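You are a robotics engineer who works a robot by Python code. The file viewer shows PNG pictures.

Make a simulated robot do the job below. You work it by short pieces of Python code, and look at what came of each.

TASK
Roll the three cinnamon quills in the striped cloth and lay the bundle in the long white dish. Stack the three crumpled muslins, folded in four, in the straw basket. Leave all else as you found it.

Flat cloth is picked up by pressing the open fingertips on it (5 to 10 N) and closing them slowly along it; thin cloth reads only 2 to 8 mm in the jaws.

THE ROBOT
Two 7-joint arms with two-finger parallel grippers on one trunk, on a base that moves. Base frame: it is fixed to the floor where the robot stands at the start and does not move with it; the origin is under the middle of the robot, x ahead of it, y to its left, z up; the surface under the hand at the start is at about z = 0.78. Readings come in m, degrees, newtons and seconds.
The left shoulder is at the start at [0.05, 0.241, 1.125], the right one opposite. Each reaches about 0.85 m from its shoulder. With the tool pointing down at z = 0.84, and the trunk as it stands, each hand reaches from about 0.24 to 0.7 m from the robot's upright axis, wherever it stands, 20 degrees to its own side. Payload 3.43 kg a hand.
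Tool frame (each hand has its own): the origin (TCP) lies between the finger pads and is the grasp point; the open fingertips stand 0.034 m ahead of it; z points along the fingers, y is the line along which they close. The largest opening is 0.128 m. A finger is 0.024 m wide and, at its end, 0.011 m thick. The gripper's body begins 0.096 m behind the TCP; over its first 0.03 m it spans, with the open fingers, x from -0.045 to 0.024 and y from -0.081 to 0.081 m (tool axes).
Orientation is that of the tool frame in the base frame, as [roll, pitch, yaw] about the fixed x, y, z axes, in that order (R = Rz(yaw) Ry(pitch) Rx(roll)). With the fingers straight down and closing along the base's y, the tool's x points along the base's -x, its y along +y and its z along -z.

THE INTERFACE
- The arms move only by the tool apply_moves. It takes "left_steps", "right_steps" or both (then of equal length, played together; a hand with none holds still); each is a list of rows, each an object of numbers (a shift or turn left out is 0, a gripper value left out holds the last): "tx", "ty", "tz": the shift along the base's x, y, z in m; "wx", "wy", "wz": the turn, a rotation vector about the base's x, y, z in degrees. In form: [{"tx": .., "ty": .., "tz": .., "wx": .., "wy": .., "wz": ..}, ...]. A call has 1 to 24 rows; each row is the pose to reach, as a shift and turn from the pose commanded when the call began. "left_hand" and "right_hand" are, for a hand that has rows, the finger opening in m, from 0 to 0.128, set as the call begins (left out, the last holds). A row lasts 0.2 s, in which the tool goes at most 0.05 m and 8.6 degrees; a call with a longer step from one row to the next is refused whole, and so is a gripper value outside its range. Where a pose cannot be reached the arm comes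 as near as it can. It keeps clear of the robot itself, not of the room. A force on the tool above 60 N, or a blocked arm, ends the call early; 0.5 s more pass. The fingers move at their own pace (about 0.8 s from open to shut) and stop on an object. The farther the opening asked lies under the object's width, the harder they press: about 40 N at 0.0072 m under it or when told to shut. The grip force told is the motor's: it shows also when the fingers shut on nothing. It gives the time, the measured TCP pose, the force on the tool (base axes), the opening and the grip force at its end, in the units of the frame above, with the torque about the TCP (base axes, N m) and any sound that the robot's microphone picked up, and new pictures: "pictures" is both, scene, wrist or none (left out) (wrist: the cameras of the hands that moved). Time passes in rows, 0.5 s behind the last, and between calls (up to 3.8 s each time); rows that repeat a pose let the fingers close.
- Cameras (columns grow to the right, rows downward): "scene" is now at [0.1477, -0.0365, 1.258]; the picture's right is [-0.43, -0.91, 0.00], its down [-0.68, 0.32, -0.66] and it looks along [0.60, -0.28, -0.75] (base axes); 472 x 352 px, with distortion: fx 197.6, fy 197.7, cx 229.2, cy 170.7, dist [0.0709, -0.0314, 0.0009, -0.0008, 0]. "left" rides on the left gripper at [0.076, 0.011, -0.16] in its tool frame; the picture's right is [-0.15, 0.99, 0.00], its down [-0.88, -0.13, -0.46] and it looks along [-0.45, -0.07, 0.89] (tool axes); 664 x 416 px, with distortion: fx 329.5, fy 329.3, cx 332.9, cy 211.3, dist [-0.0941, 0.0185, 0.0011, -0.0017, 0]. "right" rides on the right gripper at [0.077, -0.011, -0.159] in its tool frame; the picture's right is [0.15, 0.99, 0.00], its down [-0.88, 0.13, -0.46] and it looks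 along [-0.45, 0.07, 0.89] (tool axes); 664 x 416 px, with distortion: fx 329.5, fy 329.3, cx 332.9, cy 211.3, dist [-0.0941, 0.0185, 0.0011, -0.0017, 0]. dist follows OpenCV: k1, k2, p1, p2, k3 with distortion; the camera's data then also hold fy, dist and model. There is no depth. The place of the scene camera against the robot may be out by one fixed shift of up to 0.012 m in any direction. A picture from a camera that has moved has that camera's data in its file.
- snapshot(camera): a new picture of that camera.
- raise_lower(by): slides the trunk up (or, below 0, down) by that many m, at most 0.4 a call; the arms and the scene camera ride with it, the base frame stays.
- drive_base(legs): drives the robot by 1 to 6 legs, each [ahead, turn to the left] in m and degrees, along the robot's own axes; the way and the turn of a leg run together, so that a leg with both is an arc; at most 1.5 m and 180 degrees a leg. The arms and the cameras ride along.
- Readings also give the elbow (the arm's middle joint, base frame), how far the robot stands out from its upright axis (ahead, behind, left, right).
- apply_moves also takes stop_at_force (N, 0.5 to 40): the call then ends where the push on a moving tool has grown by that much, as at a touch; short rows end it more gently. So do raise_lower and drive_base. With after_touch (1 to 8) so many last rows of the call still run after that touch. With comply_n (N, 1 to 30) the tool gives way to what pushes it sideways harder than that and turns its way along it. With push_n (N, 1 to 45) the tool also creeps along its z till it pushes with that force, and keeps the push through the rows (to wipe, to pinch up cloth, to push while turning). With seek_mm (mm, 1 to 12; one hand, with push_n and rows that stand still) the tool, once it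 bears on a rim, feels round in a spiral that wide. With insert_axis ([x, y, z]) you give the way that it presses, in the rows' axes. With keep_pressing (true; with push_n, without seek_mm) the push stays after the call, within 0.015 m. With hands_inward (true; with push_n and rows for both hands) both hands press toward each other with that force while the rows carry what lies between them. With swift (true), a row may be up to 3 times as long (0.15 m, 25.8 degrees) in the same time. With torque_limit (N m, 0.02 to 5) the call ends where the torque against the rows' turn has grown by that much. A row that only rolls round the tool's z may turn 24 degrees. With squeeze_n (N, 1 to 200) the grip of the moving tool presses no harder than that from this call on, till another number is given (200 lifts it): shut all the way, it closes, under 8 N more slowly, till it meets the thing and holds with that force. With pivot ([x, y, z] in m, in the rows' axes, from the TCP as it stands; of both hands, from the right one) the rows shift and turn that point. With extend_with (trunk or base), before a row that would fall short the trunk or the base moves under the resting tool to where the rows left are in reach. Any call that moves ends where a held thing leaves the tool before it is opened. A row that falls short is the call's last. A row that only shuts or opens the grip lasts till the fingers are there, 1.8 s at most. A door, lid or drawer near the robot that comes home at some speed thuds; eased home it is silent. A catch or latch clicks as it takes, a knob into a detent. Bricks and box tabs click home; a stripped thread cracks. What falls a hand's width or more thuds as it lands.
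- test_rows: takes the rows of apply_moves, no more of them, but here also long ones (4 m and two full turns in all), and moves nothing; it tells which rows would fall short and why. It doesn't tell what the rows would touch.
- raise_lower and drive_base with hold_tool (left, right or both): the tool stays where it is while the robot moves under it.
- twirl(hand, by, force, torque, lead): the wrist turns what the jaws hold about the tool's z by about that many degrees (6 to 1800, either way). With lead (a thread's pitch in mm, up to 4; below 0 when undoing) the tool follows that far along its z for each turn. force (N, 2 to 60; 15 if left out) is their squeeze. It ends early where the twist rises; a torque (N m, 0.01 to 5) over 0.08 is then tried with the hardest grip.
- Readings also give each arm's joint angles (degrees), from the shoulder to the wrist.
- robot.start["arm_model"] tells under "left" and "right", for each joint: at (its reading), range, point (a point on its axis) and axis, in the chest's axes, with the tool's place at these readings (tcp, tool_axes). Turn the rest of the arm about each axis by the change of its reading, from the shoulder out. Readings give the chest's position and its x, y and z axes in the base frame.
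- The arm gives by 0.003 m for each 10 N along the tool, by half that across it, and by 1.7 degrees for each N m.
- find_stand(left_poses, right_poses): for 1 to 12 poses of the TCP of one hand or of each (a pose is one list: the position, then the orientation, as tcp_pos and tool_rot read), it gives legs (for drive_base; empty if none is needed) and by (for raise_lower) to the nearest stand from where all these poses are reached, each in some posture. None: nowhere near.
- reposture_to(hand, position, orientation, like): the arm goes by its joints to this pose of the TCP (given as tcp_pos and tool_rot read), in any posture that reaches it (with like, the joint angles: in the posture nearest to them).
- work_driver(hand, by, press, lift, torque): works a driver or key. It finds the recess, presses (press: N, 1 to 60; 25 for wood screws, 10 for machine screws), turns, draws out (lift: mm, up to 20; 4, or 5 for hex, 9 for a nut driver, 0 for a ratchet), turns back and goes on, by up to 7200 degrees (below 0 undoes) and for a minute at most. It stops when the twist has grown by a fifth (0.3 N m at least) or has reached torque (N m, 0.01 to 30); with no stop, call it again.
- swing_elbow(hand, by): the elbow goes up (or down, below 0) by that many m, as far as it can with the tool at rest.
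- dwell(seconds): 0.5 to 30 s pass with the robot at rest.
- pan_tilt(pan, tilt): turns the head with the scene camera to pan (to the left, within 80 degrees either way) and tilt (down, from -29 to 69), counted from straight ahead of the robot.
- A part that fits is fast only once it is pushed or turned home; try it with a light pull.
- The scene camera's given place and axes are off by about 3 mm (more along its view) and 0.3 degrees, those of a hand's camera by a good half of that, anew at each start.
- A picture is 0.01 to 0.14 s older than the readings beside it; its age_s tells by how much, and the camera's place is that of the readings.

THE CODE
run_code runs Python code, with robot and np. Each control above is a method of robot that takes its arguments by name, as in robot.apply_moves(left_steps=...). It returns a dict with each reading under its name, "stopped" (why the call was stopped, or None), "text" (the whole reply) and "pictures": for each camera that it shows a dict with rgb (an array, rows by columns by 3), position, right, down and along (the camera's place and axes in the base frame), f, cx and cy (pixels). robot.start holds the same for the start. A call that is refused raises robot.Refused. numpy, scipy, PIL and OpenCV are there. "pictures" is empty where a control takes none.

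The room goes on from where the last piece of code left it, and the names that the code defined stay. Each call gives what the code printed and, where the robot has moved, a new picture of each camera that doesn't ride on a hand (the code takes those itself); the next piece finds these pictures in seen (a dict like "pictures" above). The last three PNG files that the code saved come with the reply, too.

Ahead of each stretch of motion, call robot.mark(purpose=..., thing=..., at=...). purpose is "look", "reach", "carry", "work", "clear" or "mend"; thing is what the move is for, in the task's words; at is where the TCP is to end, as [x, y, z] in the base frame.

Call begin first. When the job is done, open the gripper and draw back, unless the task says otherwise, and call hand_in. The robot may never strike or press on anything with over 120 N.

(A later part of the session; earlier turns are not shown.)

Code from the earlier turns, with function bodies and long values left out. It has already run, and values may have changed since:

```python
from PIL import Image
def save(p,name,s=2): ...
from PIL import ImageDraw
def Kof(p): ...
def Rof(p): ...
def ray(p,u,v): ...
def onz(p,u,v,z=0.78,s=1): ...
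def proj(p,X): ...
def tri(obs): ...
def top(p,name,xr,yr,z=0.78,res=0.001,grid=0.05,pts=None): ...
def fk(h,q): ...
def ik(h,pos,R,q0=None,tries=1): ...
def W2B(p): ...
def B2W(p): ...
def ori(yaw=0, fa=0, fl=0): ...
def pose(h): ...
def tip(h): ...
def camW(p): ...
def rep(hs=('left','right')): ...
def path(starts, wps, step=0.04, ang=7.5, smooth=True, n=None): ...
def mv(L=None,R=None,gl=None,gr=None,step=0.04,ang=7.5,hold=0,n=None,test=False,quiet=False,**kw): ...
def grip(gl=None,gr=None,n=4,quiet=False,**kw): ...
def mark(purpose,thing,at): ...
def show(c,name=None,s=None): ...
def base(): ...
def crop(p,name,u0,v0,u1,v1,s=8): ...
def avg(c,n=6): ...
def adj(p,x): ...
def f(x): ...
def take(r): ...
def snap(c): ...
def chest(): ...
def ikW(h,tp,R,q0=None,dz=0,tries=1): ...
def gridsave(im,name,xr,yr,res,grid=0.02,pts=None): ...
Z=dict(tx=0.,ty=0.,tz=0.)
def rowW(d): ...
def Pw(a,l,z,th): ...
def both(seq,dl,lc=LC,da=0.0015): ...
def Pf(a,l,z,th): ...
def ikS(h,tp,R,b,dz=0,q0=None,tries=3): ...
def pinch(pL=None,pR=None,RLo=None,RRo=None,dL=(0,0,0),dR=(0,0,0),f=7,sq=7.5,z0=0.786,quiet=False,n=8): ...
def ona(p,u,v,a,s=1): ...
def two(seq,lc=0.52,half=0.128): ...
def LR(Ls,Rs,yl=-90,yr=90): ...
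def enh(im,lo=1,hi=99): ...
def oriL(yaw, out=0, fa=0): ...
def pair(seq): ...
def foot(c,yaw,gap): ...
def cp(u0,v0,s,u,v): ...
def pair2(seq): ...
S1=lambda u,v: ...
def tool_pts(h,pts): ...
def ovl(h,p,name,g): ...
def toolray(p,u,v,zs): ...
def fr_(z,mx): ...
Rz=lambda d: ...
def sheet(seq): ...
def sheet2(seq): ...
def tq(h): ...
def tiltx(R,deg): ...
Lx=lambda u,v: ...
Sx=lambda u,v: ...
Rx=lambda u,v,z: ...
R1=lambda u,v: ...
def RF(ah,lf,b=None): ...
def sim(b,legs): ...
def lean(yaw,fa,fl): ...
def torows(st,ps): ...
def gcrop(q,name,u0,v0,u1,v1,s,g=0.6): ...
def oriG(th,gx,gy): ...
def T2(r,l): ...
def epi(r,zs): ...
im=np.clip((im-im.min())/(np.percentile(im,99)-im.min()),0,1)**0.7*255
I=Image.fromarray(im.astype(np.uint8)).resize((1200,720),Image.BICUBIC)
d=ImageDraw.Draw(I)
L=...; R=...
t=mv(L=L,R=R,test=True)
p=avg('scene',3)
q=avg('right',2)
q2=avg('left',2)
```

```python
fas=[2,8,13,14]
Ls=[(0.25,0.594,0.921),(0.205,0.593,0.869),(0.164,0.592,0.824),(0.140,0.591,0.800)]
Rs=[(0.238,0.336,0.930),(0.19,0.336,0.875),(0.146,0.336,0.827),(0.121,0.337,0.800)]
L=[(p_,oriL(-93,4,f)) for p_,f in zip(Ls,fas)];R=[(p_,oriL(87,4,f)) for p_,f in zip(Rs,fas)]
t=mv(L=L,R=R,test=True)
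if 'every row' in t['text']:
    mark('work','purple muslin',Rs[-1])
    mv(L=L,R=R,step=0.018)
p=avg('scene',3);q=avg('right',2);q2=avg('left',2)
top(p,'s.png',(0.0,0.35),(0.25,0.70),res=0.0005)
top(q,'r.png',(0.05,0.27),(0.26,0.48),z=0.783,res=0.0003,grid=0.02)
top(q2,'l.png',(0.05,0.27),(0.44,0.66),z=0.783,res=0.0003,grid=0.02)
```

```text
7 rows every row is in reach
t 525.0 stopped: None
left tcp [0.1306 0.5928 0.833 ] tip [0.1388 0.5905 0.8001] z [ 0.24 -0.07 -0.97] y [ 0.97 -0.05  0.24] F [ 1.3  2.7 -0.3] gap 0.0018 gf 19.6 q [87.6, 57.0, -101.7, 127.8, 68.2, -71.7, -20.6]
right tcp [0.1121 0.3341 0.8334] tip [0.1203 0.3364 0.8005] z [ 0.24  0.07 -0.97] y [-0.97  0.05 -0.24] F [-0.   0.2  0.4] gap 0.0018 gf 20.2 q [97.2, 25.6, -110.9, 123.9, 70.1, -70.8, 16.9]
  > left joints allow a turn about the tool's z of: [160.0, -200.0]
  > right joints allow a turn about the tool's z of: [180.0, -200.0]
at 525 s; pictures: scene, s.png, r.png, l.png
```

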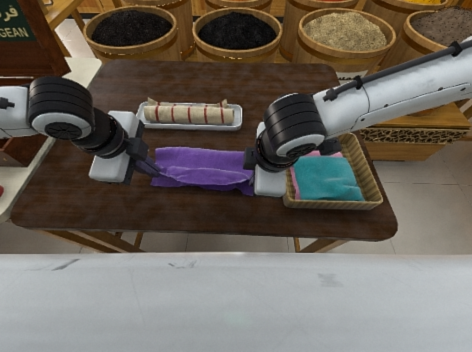

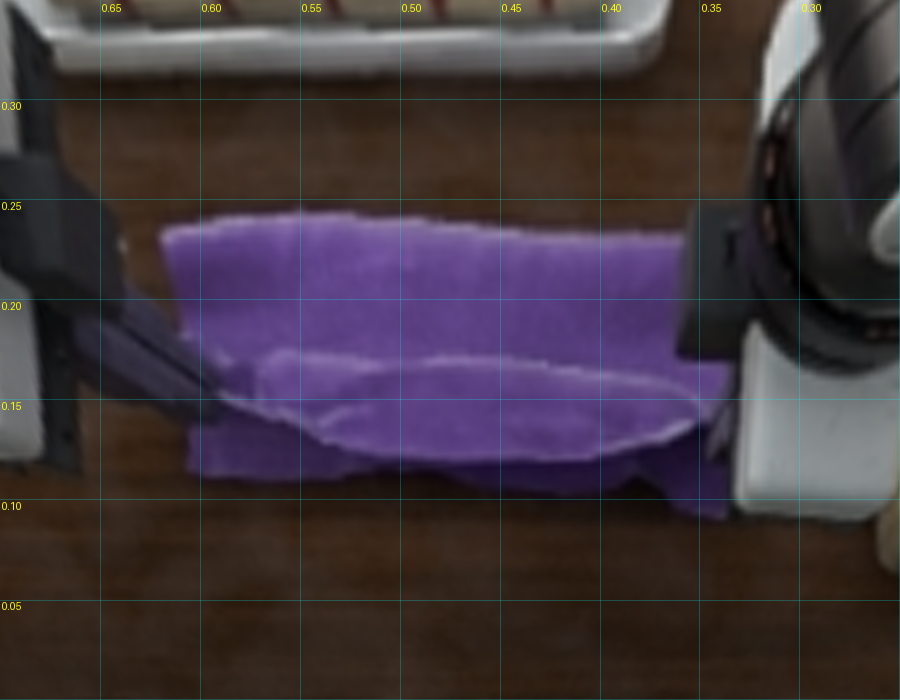

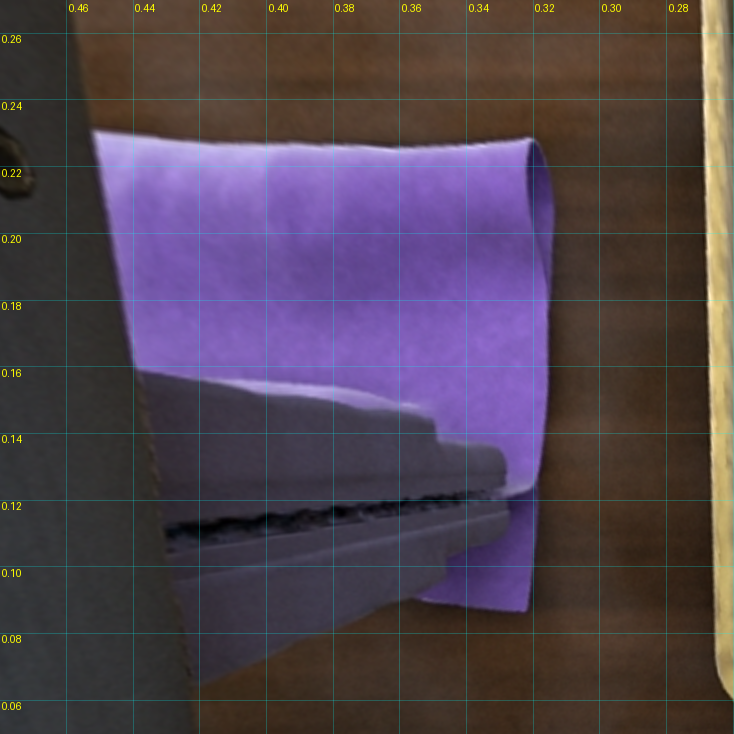

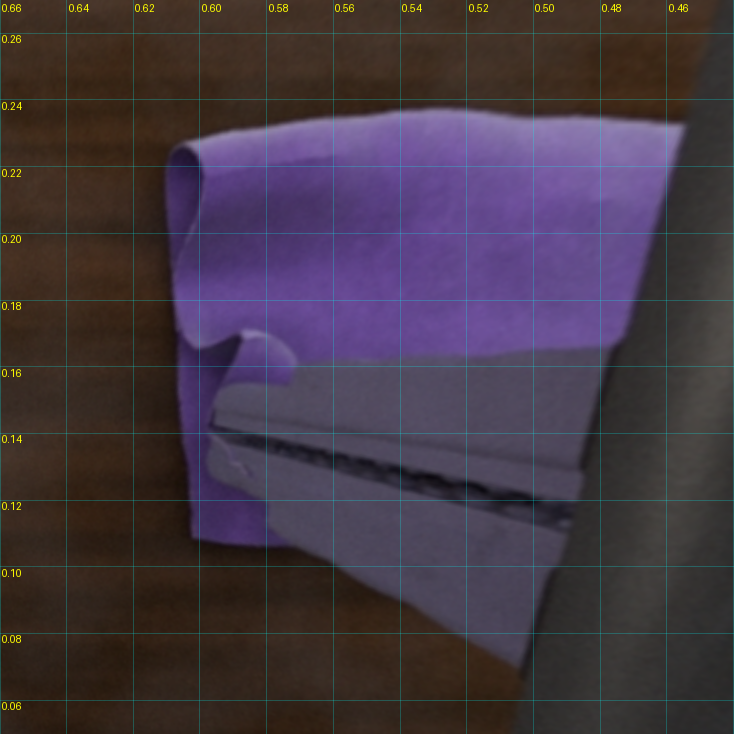

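```python
fas=[10,2,-4,0,6,11,14]
Ls=[(0.175,0.592,0.848),(0.225,0.593,0.897),(0.264,0.593,0.902),(0.255,0.593,0.896),(0.215,0.593,0.880),(0.174,0.592,0.846),(0.141,0.591,0.802)]
Rs=[(0.145,0.337,0.85),(0.19,0.337,0.895),(0.228,0.338,0.908),(0.224,0.338,0.905),(0.19,0.337,0.885),(0.15,0.337,0.847),(0.119,0.338,0.802)]
L=[(p_,oriL(-94,4,f)) for p_,f in zip(Ls,fas)];R=[(p_,oriL(86,4,f)) for p_,f in zip(Rs,fas)]
t=mv(L=L,R=R,test=True)
if 'every row' in t['text']:
    mark('mend','purple muslin',Ls[-1])
    mv(L=L,R=R,step=0.02)
p=avg('scene',3);q=avg('right',2);q2=avg('left',2)
top(p,'s.png',(0.0,0.35),(0.25,0.70),res=0.0005)
top(q,'r.png',(0.05,0.27),(0.26,0.48),z=0.783,res=0.0003,grid=0.02)
top(q2,'l.png',(0.05,0.27),(0.44,0.66),z=0.783,res=0.0003,grid=0.02)
```

```text
10 rows every row is in reach
t 529.7 stopped: None
left tcp [0.1346 0.5939 0.8352] tip [0.1426 0.5914 0.8023] z [ 0.24 -0.07 -0.97] y [ 0.97 -0.07  0.24] F [-0.1  1.8  0.4] gap 0.0018 gf 20.0 q [88.5, 57.0, -101.9, 127.0, 69.5, -71.4, -22.9]
right tcp [0.1109 0.3359 0.8348] tip [0.1194 0.3385 0.802 ] z [ 0.25  0.07 -0.97] y [-0.97  0.07 -0.25] F [ 0.4  1.2 -0.2] gap 0.0018 gf 20.1 q [98.8, 24.9, -112.1, 124.6, 70.0, -69.7, 20.1]
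  > left joints allow a turn about the tool's z of: [150.0, -200.0]
  > right joints allow a turn about the tool's z of: [180.0, -200.0]
at 530 s; pictures: scene, s.png, r.png, l.png
```

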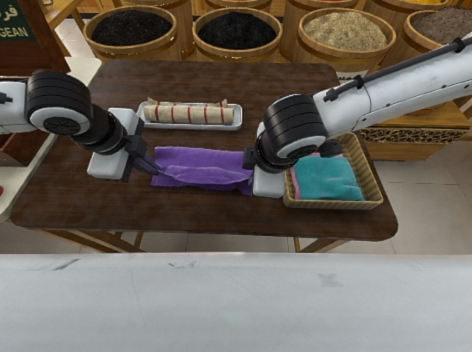

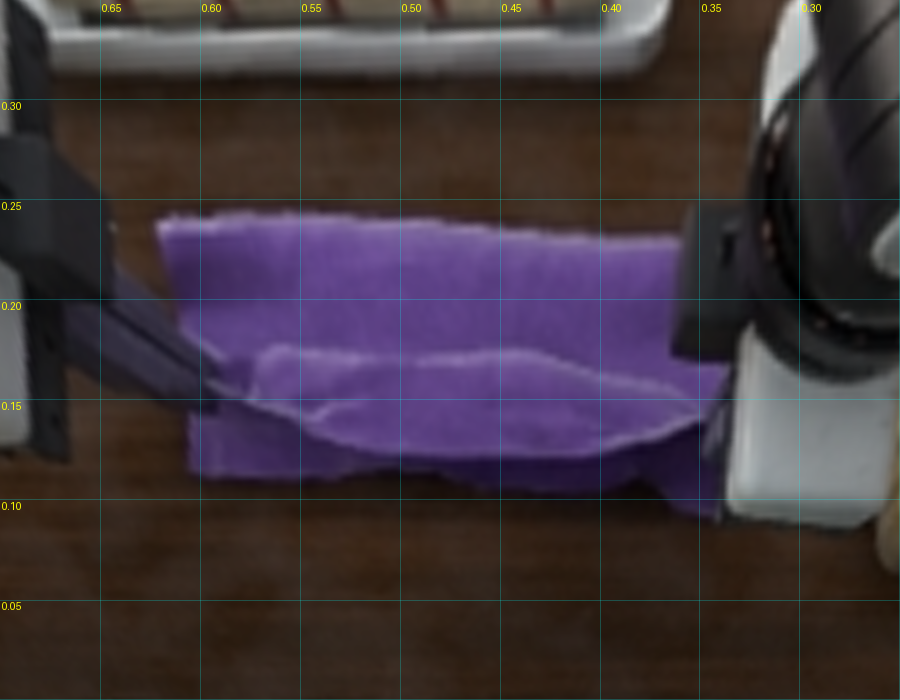

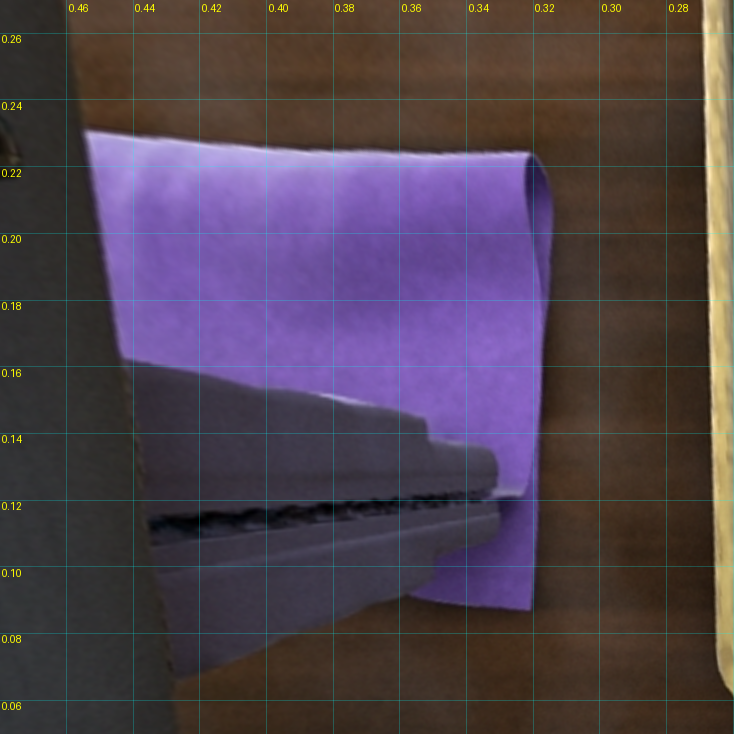

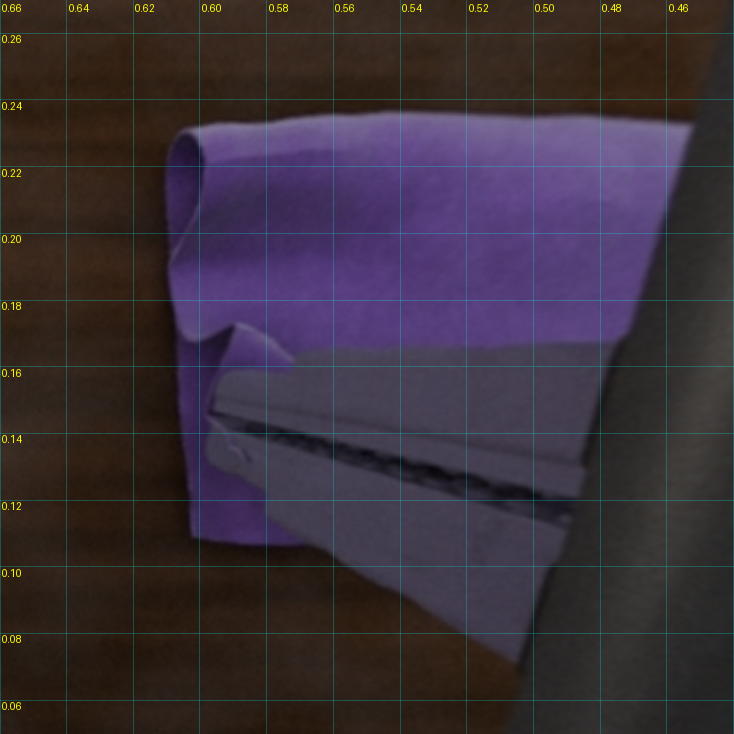

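```python
L=[((0.128,0.592,0.797),oriL(-92,4,13)),((0.120,0.592,0.789),oriL(-92,4,9))]
R=[((0.114,0.337,0.797),oriL(88,4,13)),((0.110,0.337,0.789),oriL(88,4,9))]
mark('work','purple muslin',L[-1][0])
mv(L=L,R=R,step=0.01)
p=avg('scene',3);q=avg('right',2);q2=avg('left',2)
top(p,'s.png',(0.0,0.35),(0.25,0.70),res=0.0005)
top(q,'r.png',(0.05,0.27),(0.26,0.48),z=0.783,res=0.0003,grid=0.02)
top(q2,'l.png',(0.05,0.27),(0.44,0.66),z=0.783,res=0.0003,grid=0.02)
```

```text
t 530.9 stopped: None
left tcp [0.1142 0.5944 0.8224] tip [0.1195 0.5919 0.7889] z [ 0.16 -0.07 -0.99] y [ 0.99 -0.03  0.16] F [0.9 1.7 0.9] gap 0.0018 gf 20.1 q [87.6, 56.8, -103.3, 126.6, 72.5, -71.5, -21.2]
right tcp [0.1044 0.3346 0.8223] tip [0.11   0.3368 0.7888] z [ 0.16  0.07 -0.98] y [-0.99  0.03 -0.16] F [-0.4 -0.9  0.9] gap 0.0018 gf 19.3 q [97.0, 24.9, -112.4, 121.4, 74.5, -68.1, 13.5]
  > left joints allow a turn about the tool's z of: [150.0, -200.0]
  > right joints allow a turn about the tool's z of: [180.0, -190.0]
at 531 s; pictures: scene, s.png, r.png, l.png
```

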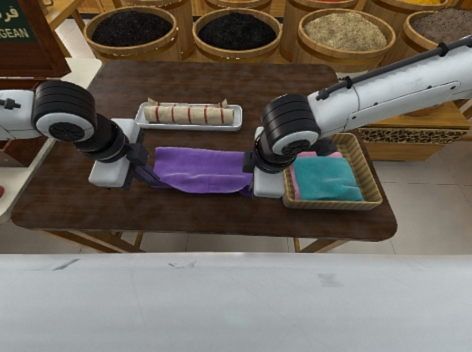

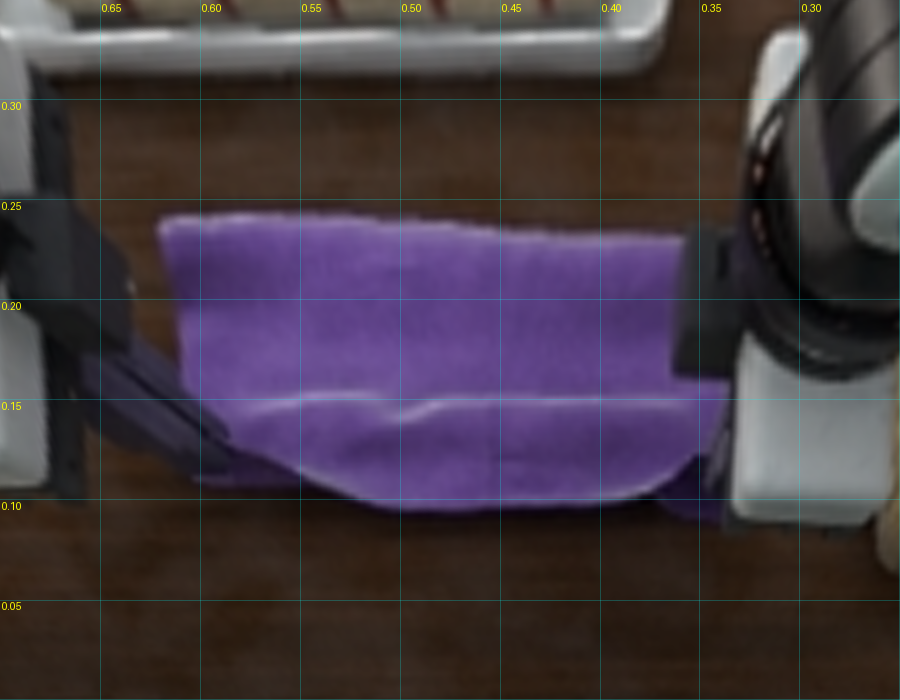

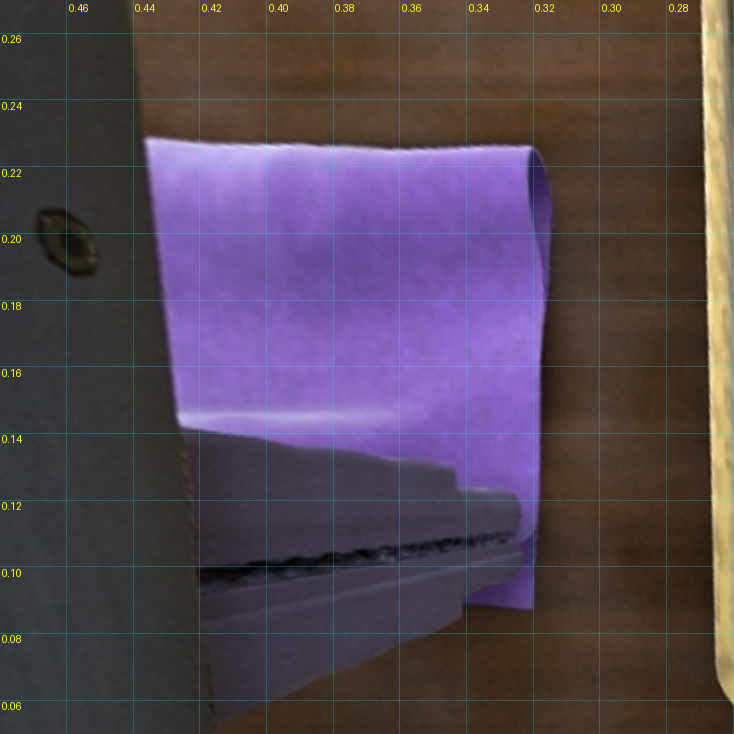

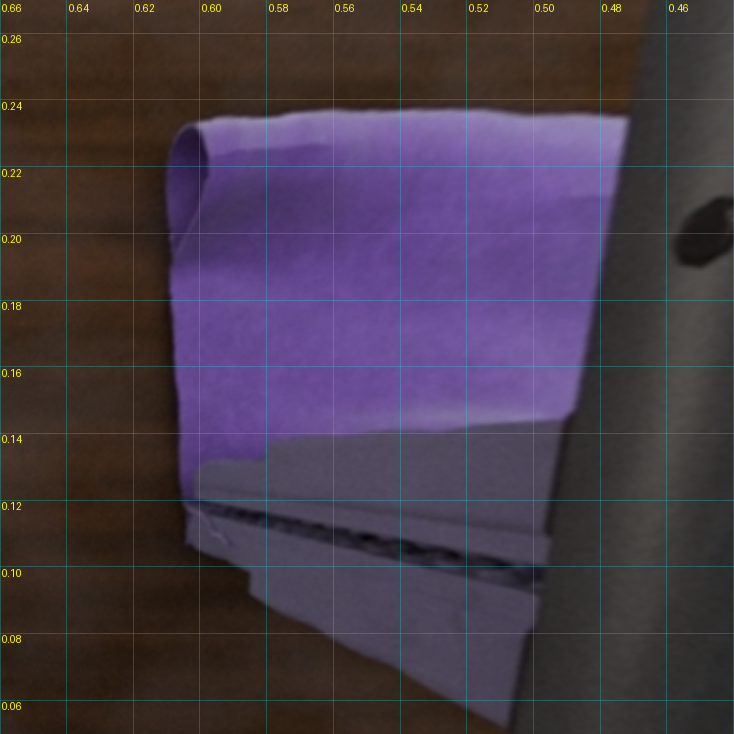

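```python
mark('clear','purple muslin',(0.07,0.337,0.85))
grip(gl=0.014,gr=0.014,n=1,quiet=True)
L=[((0.105,0.592,0.7868),oriL(-92,4,8)),((0.080,0.592,0.7865),oriL(-92,4,6)),((0.073,0.592,0.80),oriL(-92,4,5)),((0.085,0.59,0.87),oriL(-92,4,2))]
R=[((0.096,0.337,0.7868),oriL(88,4,8)),((0.074,0.337,0.7865),oriL(88,4,6)),((0.067,0.337,0.80),oriL(88,4,5)),((0.085,0.34,0.87),oriL(92,4,2))]
mv(L=L,R=R,step=0.016)
p=avg('scene',3);q=avg('right',2);q2=avg('left',2)
top(p,'s.png',(0.0,0.35),(0.25,0.70),res=0.0005)
top(q,'r.png',(0.05,0.27),(0.26,0.48),z=0.783,res=0.0003,grid=0.02)
top(q2,'l.png',(0.05,0.27),(0.44,0.66),z=0.783,res=0.0003,grid=0.02)
```

```text
t 534.1 stopped: None
left tcp [0.084  0.5925 0.9044] tip [0.0852 0.5902 0.8705] z [ 0.03 -0.07 -1.  ] y [ 1.   -0.04  0.04] F [ 0.6  0.5 -0.8] gap 0.0138 gf 0.1 q [97.3, 57.7, -96.2, 129.0, 92.5, -83.2, -23.2]
right tcp [0.084  0.3368 0.9038] tip [0.0853 0.3394 0.8699] z [ 0.04  0.07 -1.  ] y [-1.   -0.03 -0.04] F [-0.1  0.5 -1. ] gap 0.0138 gf 0.0 q [104.2, 27.8, -102.6, 121.6, 95.2, -74.4, 2.2]
  > left joints allow a turn about the tool's z of: [150.0, -190.0]
  > right joints allow a turn about the tool's z of: [170.0, -170.0]
at 534 s; pictures: scene, s.png, r.png, l.png
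```

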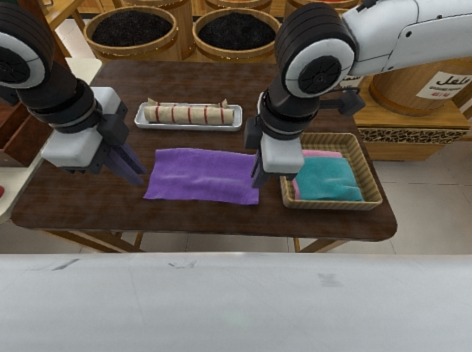

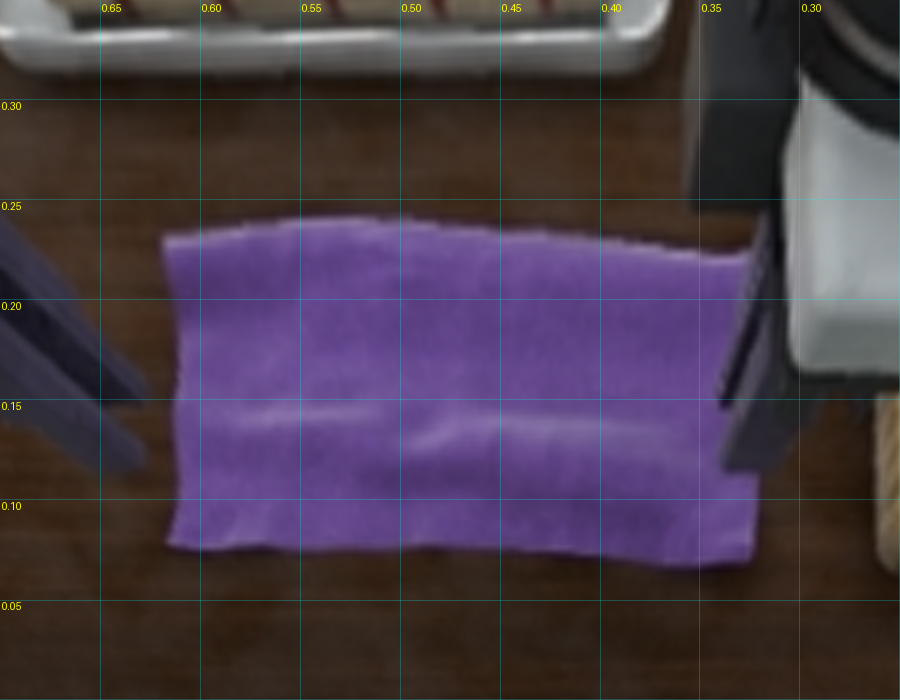

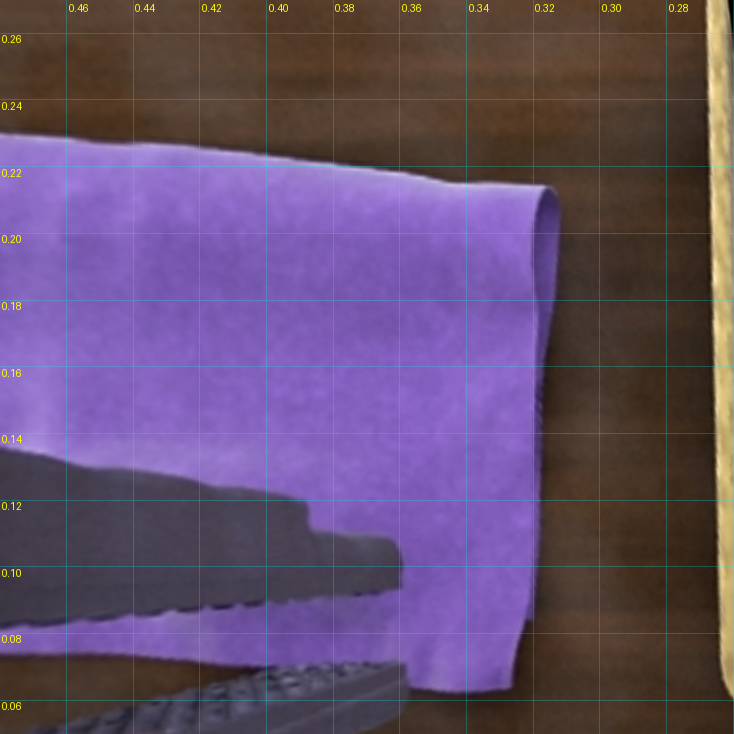

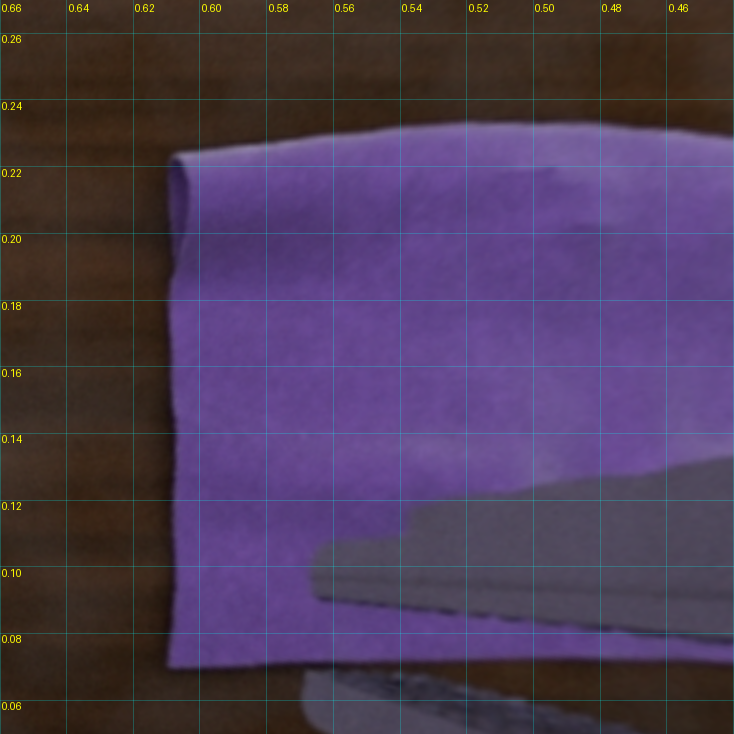

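```python
RLs=oriL(-91,1.5,0);RRs=oriL(89,1.5,0)
mark('mend','purple muslin',(0.165,0.37,0.784))
mv(L=[((0.125,0.575,0.825),RLs),((0.14,0.57,0.795),RLs),((0.14,0.57,0.7835),RLs)],R=[((0.122,0.36,0.825),RRs),((0.135,0.365,0.795),RRs),((0.135,0.365,0.7835),RRs)],step=0.02)
mv(L=[((0.172,0.57,0.7835),RLs)],R=[((0.159,0.365,0.7835),RRs)],step=0.008)
p=avg('scene',3);q=avg('right',2);q2=avg('left',2)
top(p,'s.png',(0.0,0.35),(0.25,0.70),res=0.0005)
top(q,'r.png',(0.05,0.27),(0.26,0.48),z=0.783,res=0.0003,grid=0.02)
top(q2,'l.png',(0.05,0.27),(0.44,0.66),z=0.783,res=0.0003,grid=0.02)
```

```text
t 536.1 stopped: None
left tcp [0.1402 0.5707 0.8168] tip [0.1401 0.5698 0.7828] z [-0.   -0.02 -1.  ] y [ 1.   -0.02 -0.  ] F [-0.3  1.5 -0.5] gap 0.0138 gf 0.0 q [88.0, 44.8, -102.1, 112.0, 84.2, -76.8, -25.1]
right tcp [0.1344 0.3643 0.8174] tip [0.1344 0.3651 0.7834] z [ 0.    0.02 -1.  ] y [-1.    0.02 -0.  ] F [-0.2 -0.2 -0.2] gap 0.0138 gf 0.0 q [94.8, 17.6, -109.3, 103.0, 90.6, -70.3, -2.4]
  > left joints allow a turn about the tool's z of: [140.0, -200.0]
  > right joints allow a turn about the tool's z of: [170.0, -170.0]
t 537.7 stopped: None
left tcp [0.1721 0.571  0.8177] tip [0.172  0.5701 0.7837] z [-0.   -0.02 -1.  ] y [ 1.   -0.02 -0.  ] F [ 0.4  0.9 -0.6] gap 0.0138 gf 0.0 q [87.7, 42.0, -100.9, 104.5, 85.9, -77.2, -30.0]
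right tcp [0.1592 0.3642 0.8177] tip [0.1591 0.365  0.7837] z [-0.    0.02 -1.  ] y [-1.    0.01  0.  ] F [-1.3  0.1 -1.2] gap 0.0138 gf 0.0 q [94.0, 17.2, -108.5, 97.6, 91.9, -71.0, -7.9]
  > left joints allow a turn about the tool's z of: [140.0, -200.0]
  > right joints allow a turn about the tool's z of: [180.0, -160.0]
at 538 s; pictures: scene, s.png, r.png, l.png
```

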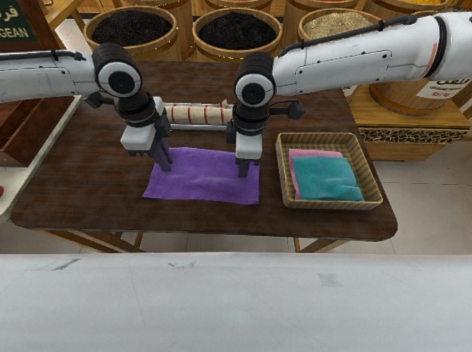

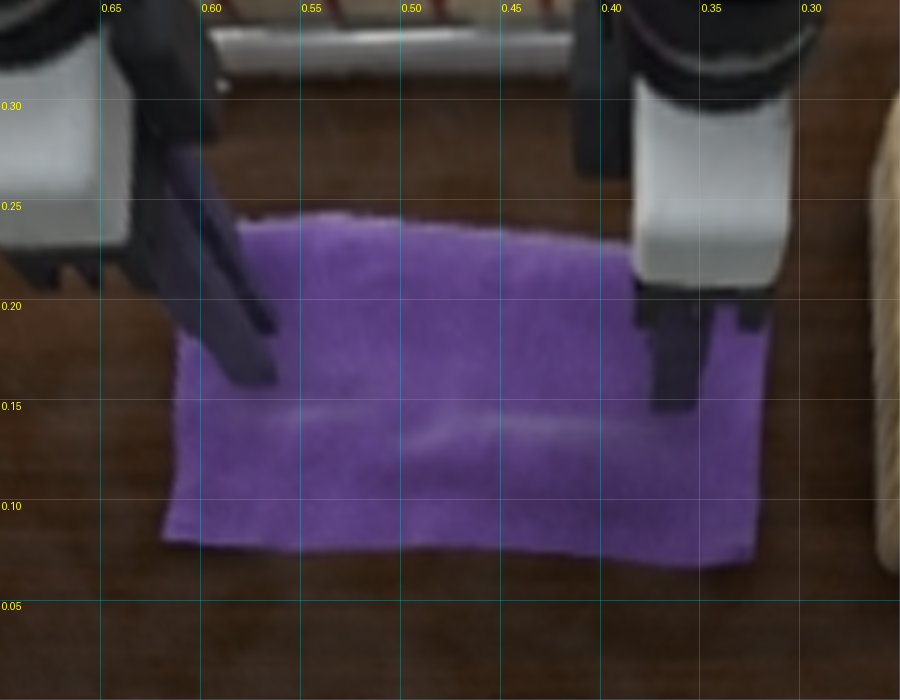

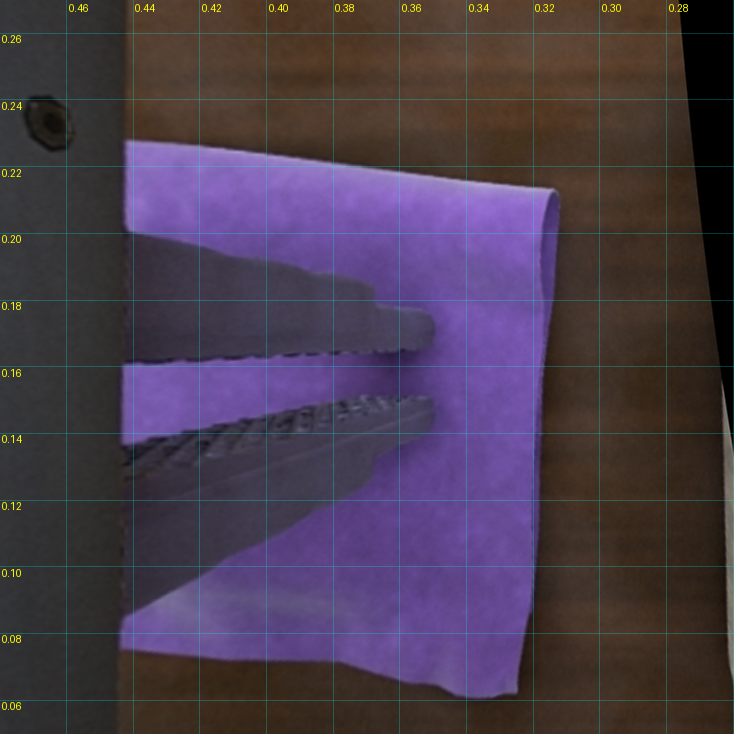

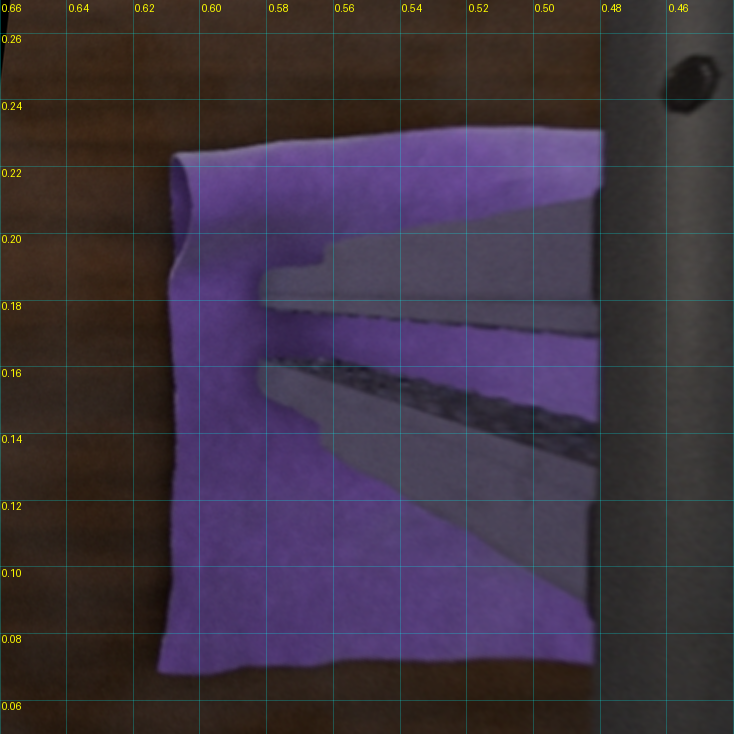

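```python
mv(L=[((0.155,0.57,0.7845),RLs),((0.15,0.57,0.7835),RLs),((0.15,0.57,0.7808),RLs)],R=[((0.148,0.365,0.7845),RRs),((0.143,0.365,0.7835),RRs),((0.143,0.365,0.7808),RRs)],step=0.008,hold=2)
```

```text
t 539.4 stopped: None
left tcp [0.1501 0.571  0.816 ] tip [0.1501 0.5702 0.782 ] z [-0.   -0.02 -1.  ] y [ 1.   -0.01  0.  ] F [0.2 1.9 2.8] gap 0.0138 gf 0.1 q [87.3, 44.1, -101.2, 109.7, 84.3, -77.2, -26.2]
right tcp [0.1437 0.3642 0.8158] tip [0.1437 0.3649 0.7818] z [ 0.    0.02 -1.  ] y [-1.    0.02  0.  ] F [-0.7 -0.1  2.7] gap 0.0138 gf 0.1 q [94.0, 17.5, -108.7, 100.9, 90.6, -70.8, -4.3]
  > left joints allow a turn about the tool's z of: [140.0, -200.0]
  > right joints allow a turn about the tool's z of: [190.0, -160.0]
at 539 s; pictures: scene
```

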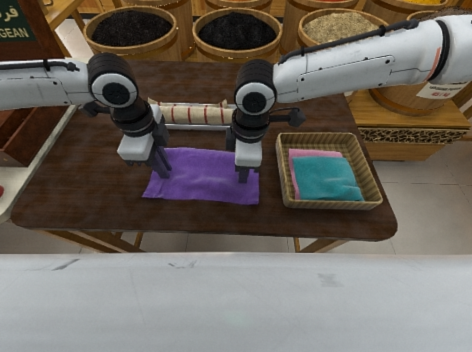

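```python
take(robot.apply_moves(left_steps=[rowW([0.033*k,0,0.0003]) for k in (0.15,0.4,0.65,0.88,1)],right_steps=[rowW([0.025*k,0,0.0003]) for k in (0.15,0.4,0.65,0.88,1)]));rep()
p=avg('scene',3);q=avg('right',2);q2=avg('left',2)
top(p,'s.png',(0.0,0.35),(0.25,0.70),res=0.0005)
top(q,'r.png',(0.05,0.27),(0.26,0.48),z=0.783,res=0.0003,grid=0.02)
top(q2,'l.png',(0.05,0.27),(0.44,0.66),z=0.783,res=0.0003,grid=0.02)
```

```text
t 540.8 stopped: None
left tcp [0.183  0.5712 0.816 ] tip [0.1829 0.5704 0.782 ] z [-0.   -0.02 -1.  ] y [ 1.   -0.01 -0.  ] F [-0.2  2.8  1. ] gap 0.0138 gf 0.5 q [88.0, 40.7, -101.5, 101.6, 86.7, -76.7, -31.3]
right tcp [0.1679 0.3644 0.8158] tip [0.1679 0.3653 0.7818] z [-0.    0.02 -1.  ] y [-1.    0.02  0.  ] F [-0.9 -0.3  1.6] gap 0.0138 gf 0.0 q [93.2, 16.8, -107.9, 95.4, 91.9, -71.5, -9.1]
  > left joints allow a turn about the tool's z of: [140.0, -200.0]
  > right joints allow a turn about the tool's z of: [180.0, -160.0]
at 541 s; pictures: scene, s.png, r.png, l.png
```

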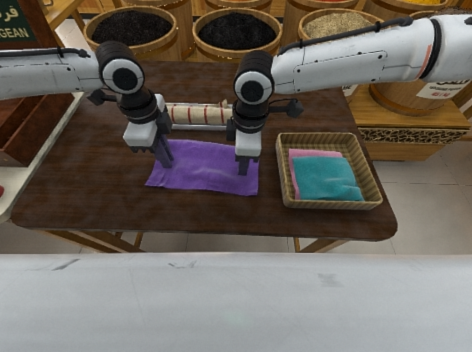

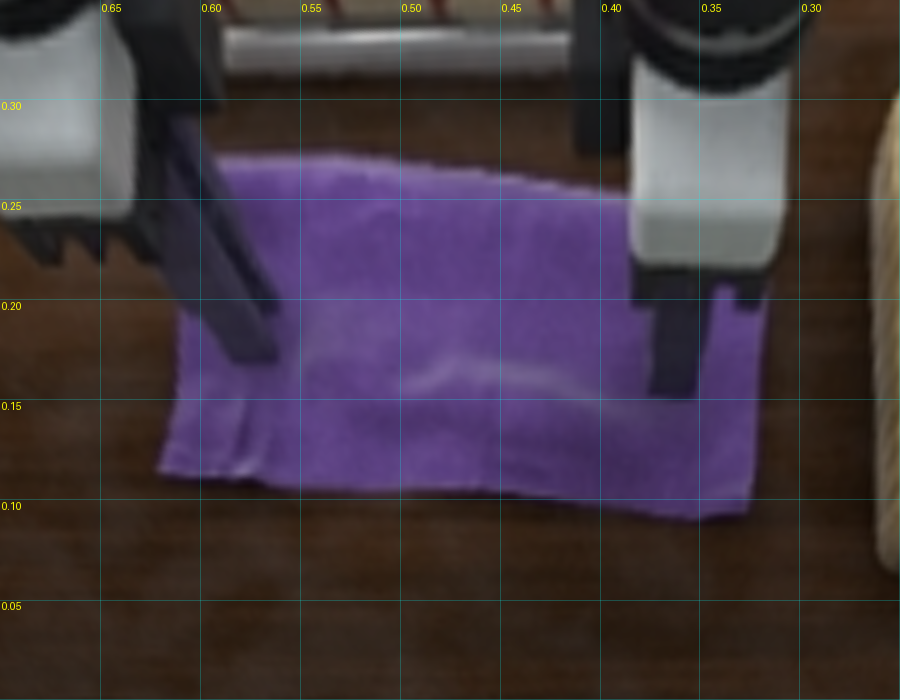

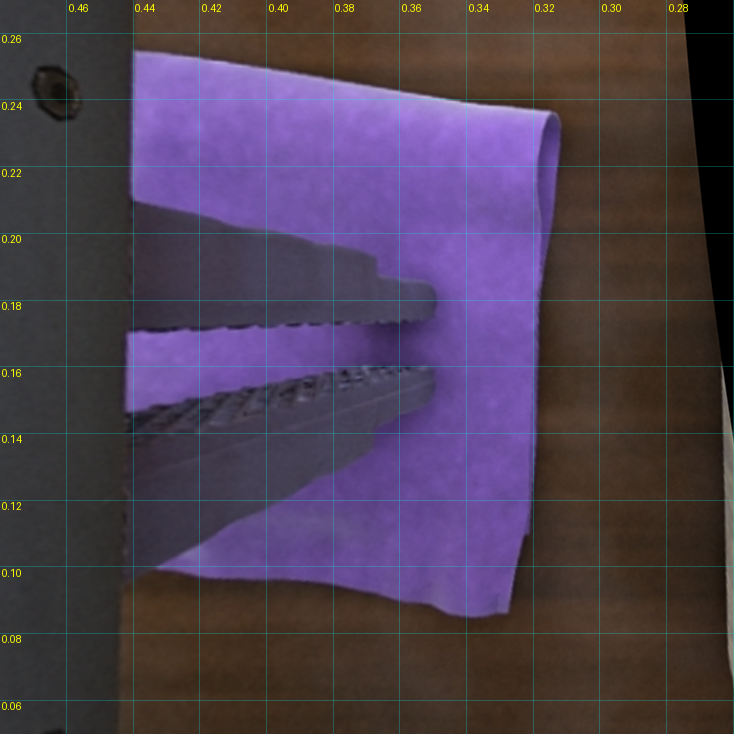

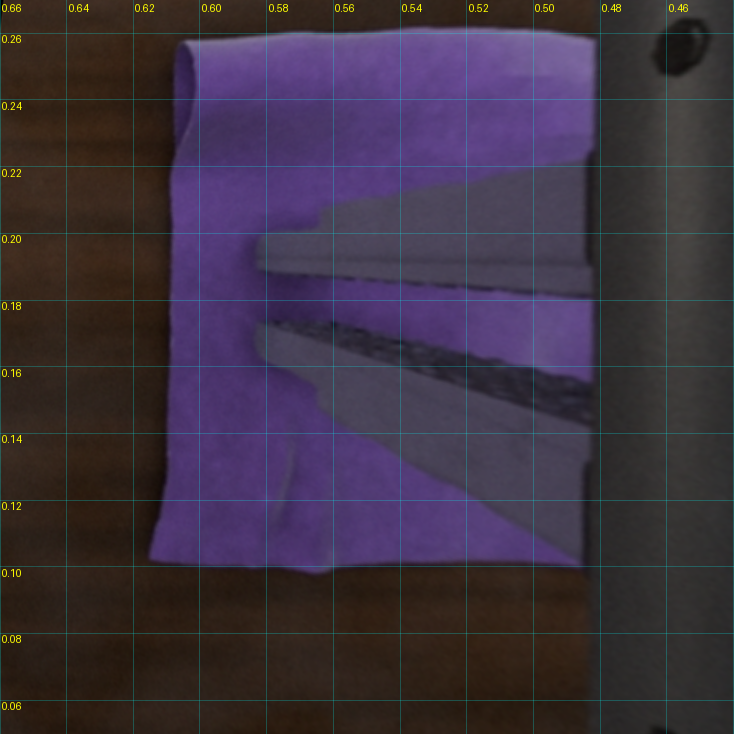

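```python
RLp=oriL(-93,2,0.8);RRp=oriL(87,2,1.5)
pL=(0.122,0.599);pR=(0.106,0.341)
mark('mend','purple muslin',(pR[0],pR[1],0.782))
mv(L=[((0.183,0.5705,0.797),RLs),((0.15,0.587,0.812),RLp)],R=[((0.168,0.365,0.797),RRs),((0.135,0.352,0.812),RRp)],step=0.02,quiet=True)
mv(L=[((pL[0],pL[1],0.80),RLp),((pL[0],pL[1],0.788),RLp)],R=[((pR[0],pR[1],0.80),RRp),((pR[0],pR[1],0.788),RRp)],gl=0.027,gr=0.027,step=0.015)
q=avg('right',2);q2=avg('left',2)
top(q,'r.png',(0.05,0.2),(0.28,0.43),z=0.782,res=0.0002,grid=0.02,pts=foot(pR,87,0.027))
top(q2,'l.png',(0.06,0.21),(0.51,0.66),z=0.782,res=0.0002,grid=0.02,pts=foot(pL,-93,0.027))
```

```text
t 543.4 stopped: None
left tcp [0.1209 0.5997 0.8217] tip [0.1214 0.5985 0.7877] z [ 0.01 -0.04 -1.  ] y [ 1.   -0.05  0.02] F [0.3 1.8 1. ] gap 0.0268 gf 0.0 q [88.0, 52.6, -101.8, 118.0, 82.7, -76.6, -28.6]
right tcp [0.1048 0.3401 0.822 ] tip [0.1057 0.3415 0.788 ] z [ 0.02  0.04 -1.  ] y [-1.    0.05 -0.02] F [-0.9 -0.2  0. ] gap 0.0268 gf 0.0 q [95.6, 23.4, -109.7, 113.8, 86.1, -69.8, 5.2]
  > left joints allow a turn about the tool's z of: [140.0, -200.0]
  > right joints allow a turn about the tool's z of: [170.0, -170.0]
at 543 s; pictures: scene, r.png, l.png
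```

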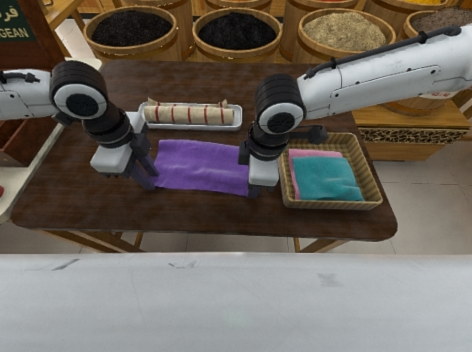

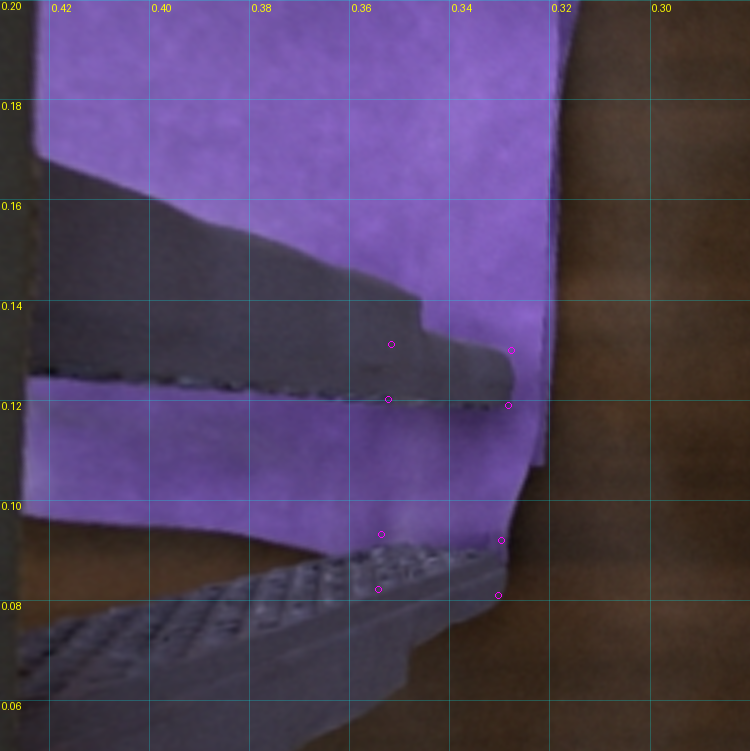

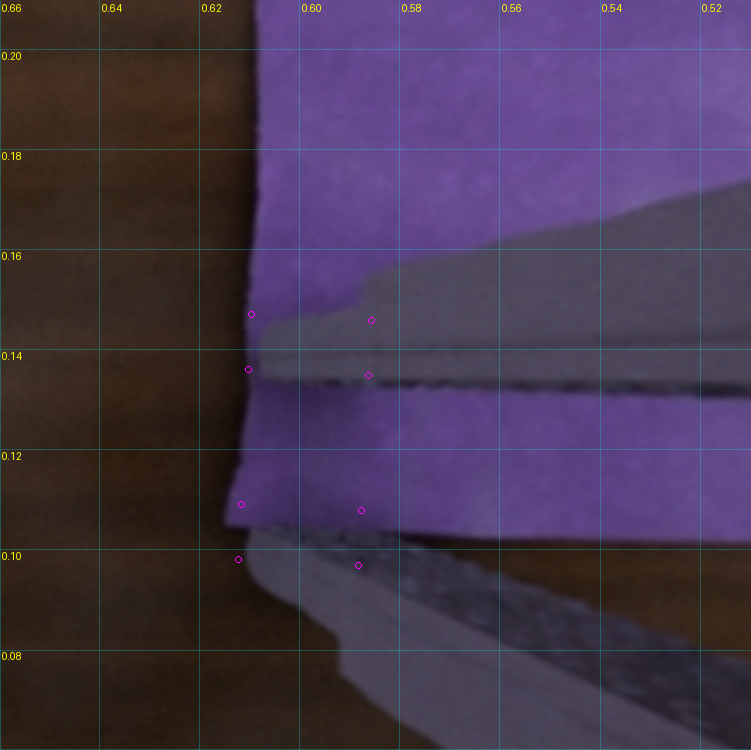

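```python
pL=(0.124,0.599);pR=(0.103,0.341)
mv(L=[((pL[0],pL[1],0.786),RLp)],R=[((pR[0],pR[1],0.786),RRp)],gr=0.023,quiet=True)
take(robot.apply_moves(push_n=7,keep_pressing=True,left_steps=[Z]*4,right_steps=[Z]*4));rep()
fr=[0,.3,.6,.85,1,1,1,1]
take(robot.apply_moves(push_n=7,squeeze_n=7.5,left_hand=0.0,right_hand=0.0,left_steps=[rowW([0.009*k,0,0]) for k in fr],right_steps=[rowW([0.007*k,0,0]) for k in fr]));rep()
q=avg('right',2);q2=avg('left',2)
top(q,'r.png',(0.05,0.2),(0.28,0.43),z=0.782,res=0.0002,grid=0.02)
top(q2,'l.png',(0.06,0.21),(0.51,0.66),z=0.782,res=0.0002,grid=0.02)
```

```text
t 545.1 stopped: None
left tcp [0.1237 0.6004 0.8157] tip [0.1243 0.5993 0.7817] z [ 0.02 -0.03 -1.  ] y [ 1.   -0.05  0.02] F [-0.5  2.2  9.2] gap 0.0268 gf 0.8 q [87.1, 52.1, -102.0, 117.0, 81.9, -76.0, -29.1]
right tcp [0.1021 0.3403 0.8157] tip [0.103  0.3412 0.7817] z [ 0.03  0.03 -1.  ] y [-1.    0.05 -0.03] F [-0.4 -2.2  9.7] gap 0.0228 gf 0.0 q [94.8, 22.7, -110.2, 113.7, 85.0, -69.9, 6.1]
  > left joints allow a turn about the tool's z of: [140.0, -200.0]
  > right joints allow a turn about the tool's z of: [170.0, -170.0]
t 551.7 stopped: None
left tcp [0.133  0.5994 0.8155] tip [0.1334 0.5983 0.7815] z [ 0.01 -0.03 -1.  ] y [ 1.   -0.06  0.01] F [-1.3  1.8  6.3] gap 0.0 gf 3.8 q [86.9, 51.0, -101.5, 114.7, 82.7, -76.4, -30.5]
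right tcp [0.1083 0.3404 0.816 ] tip [0.1093 0.3415 0.782 ] z [ 0.03  0.03 -1.  ] y [-1.    0.05 -0.03] F [-1.9 -1.6  6.4] gap 0.0 gf 1.2 q [94.6, 22.9, -109.9, 112.8, 85.0, -69.9, 5.3]
  > left joints allow a turn about the tool's z of: [140.0, -200.0]
  > right joints allow a turn about the tool's z of: [170.0, -170.0]
at 552 s; pictures: scene, r.png, l.png
```

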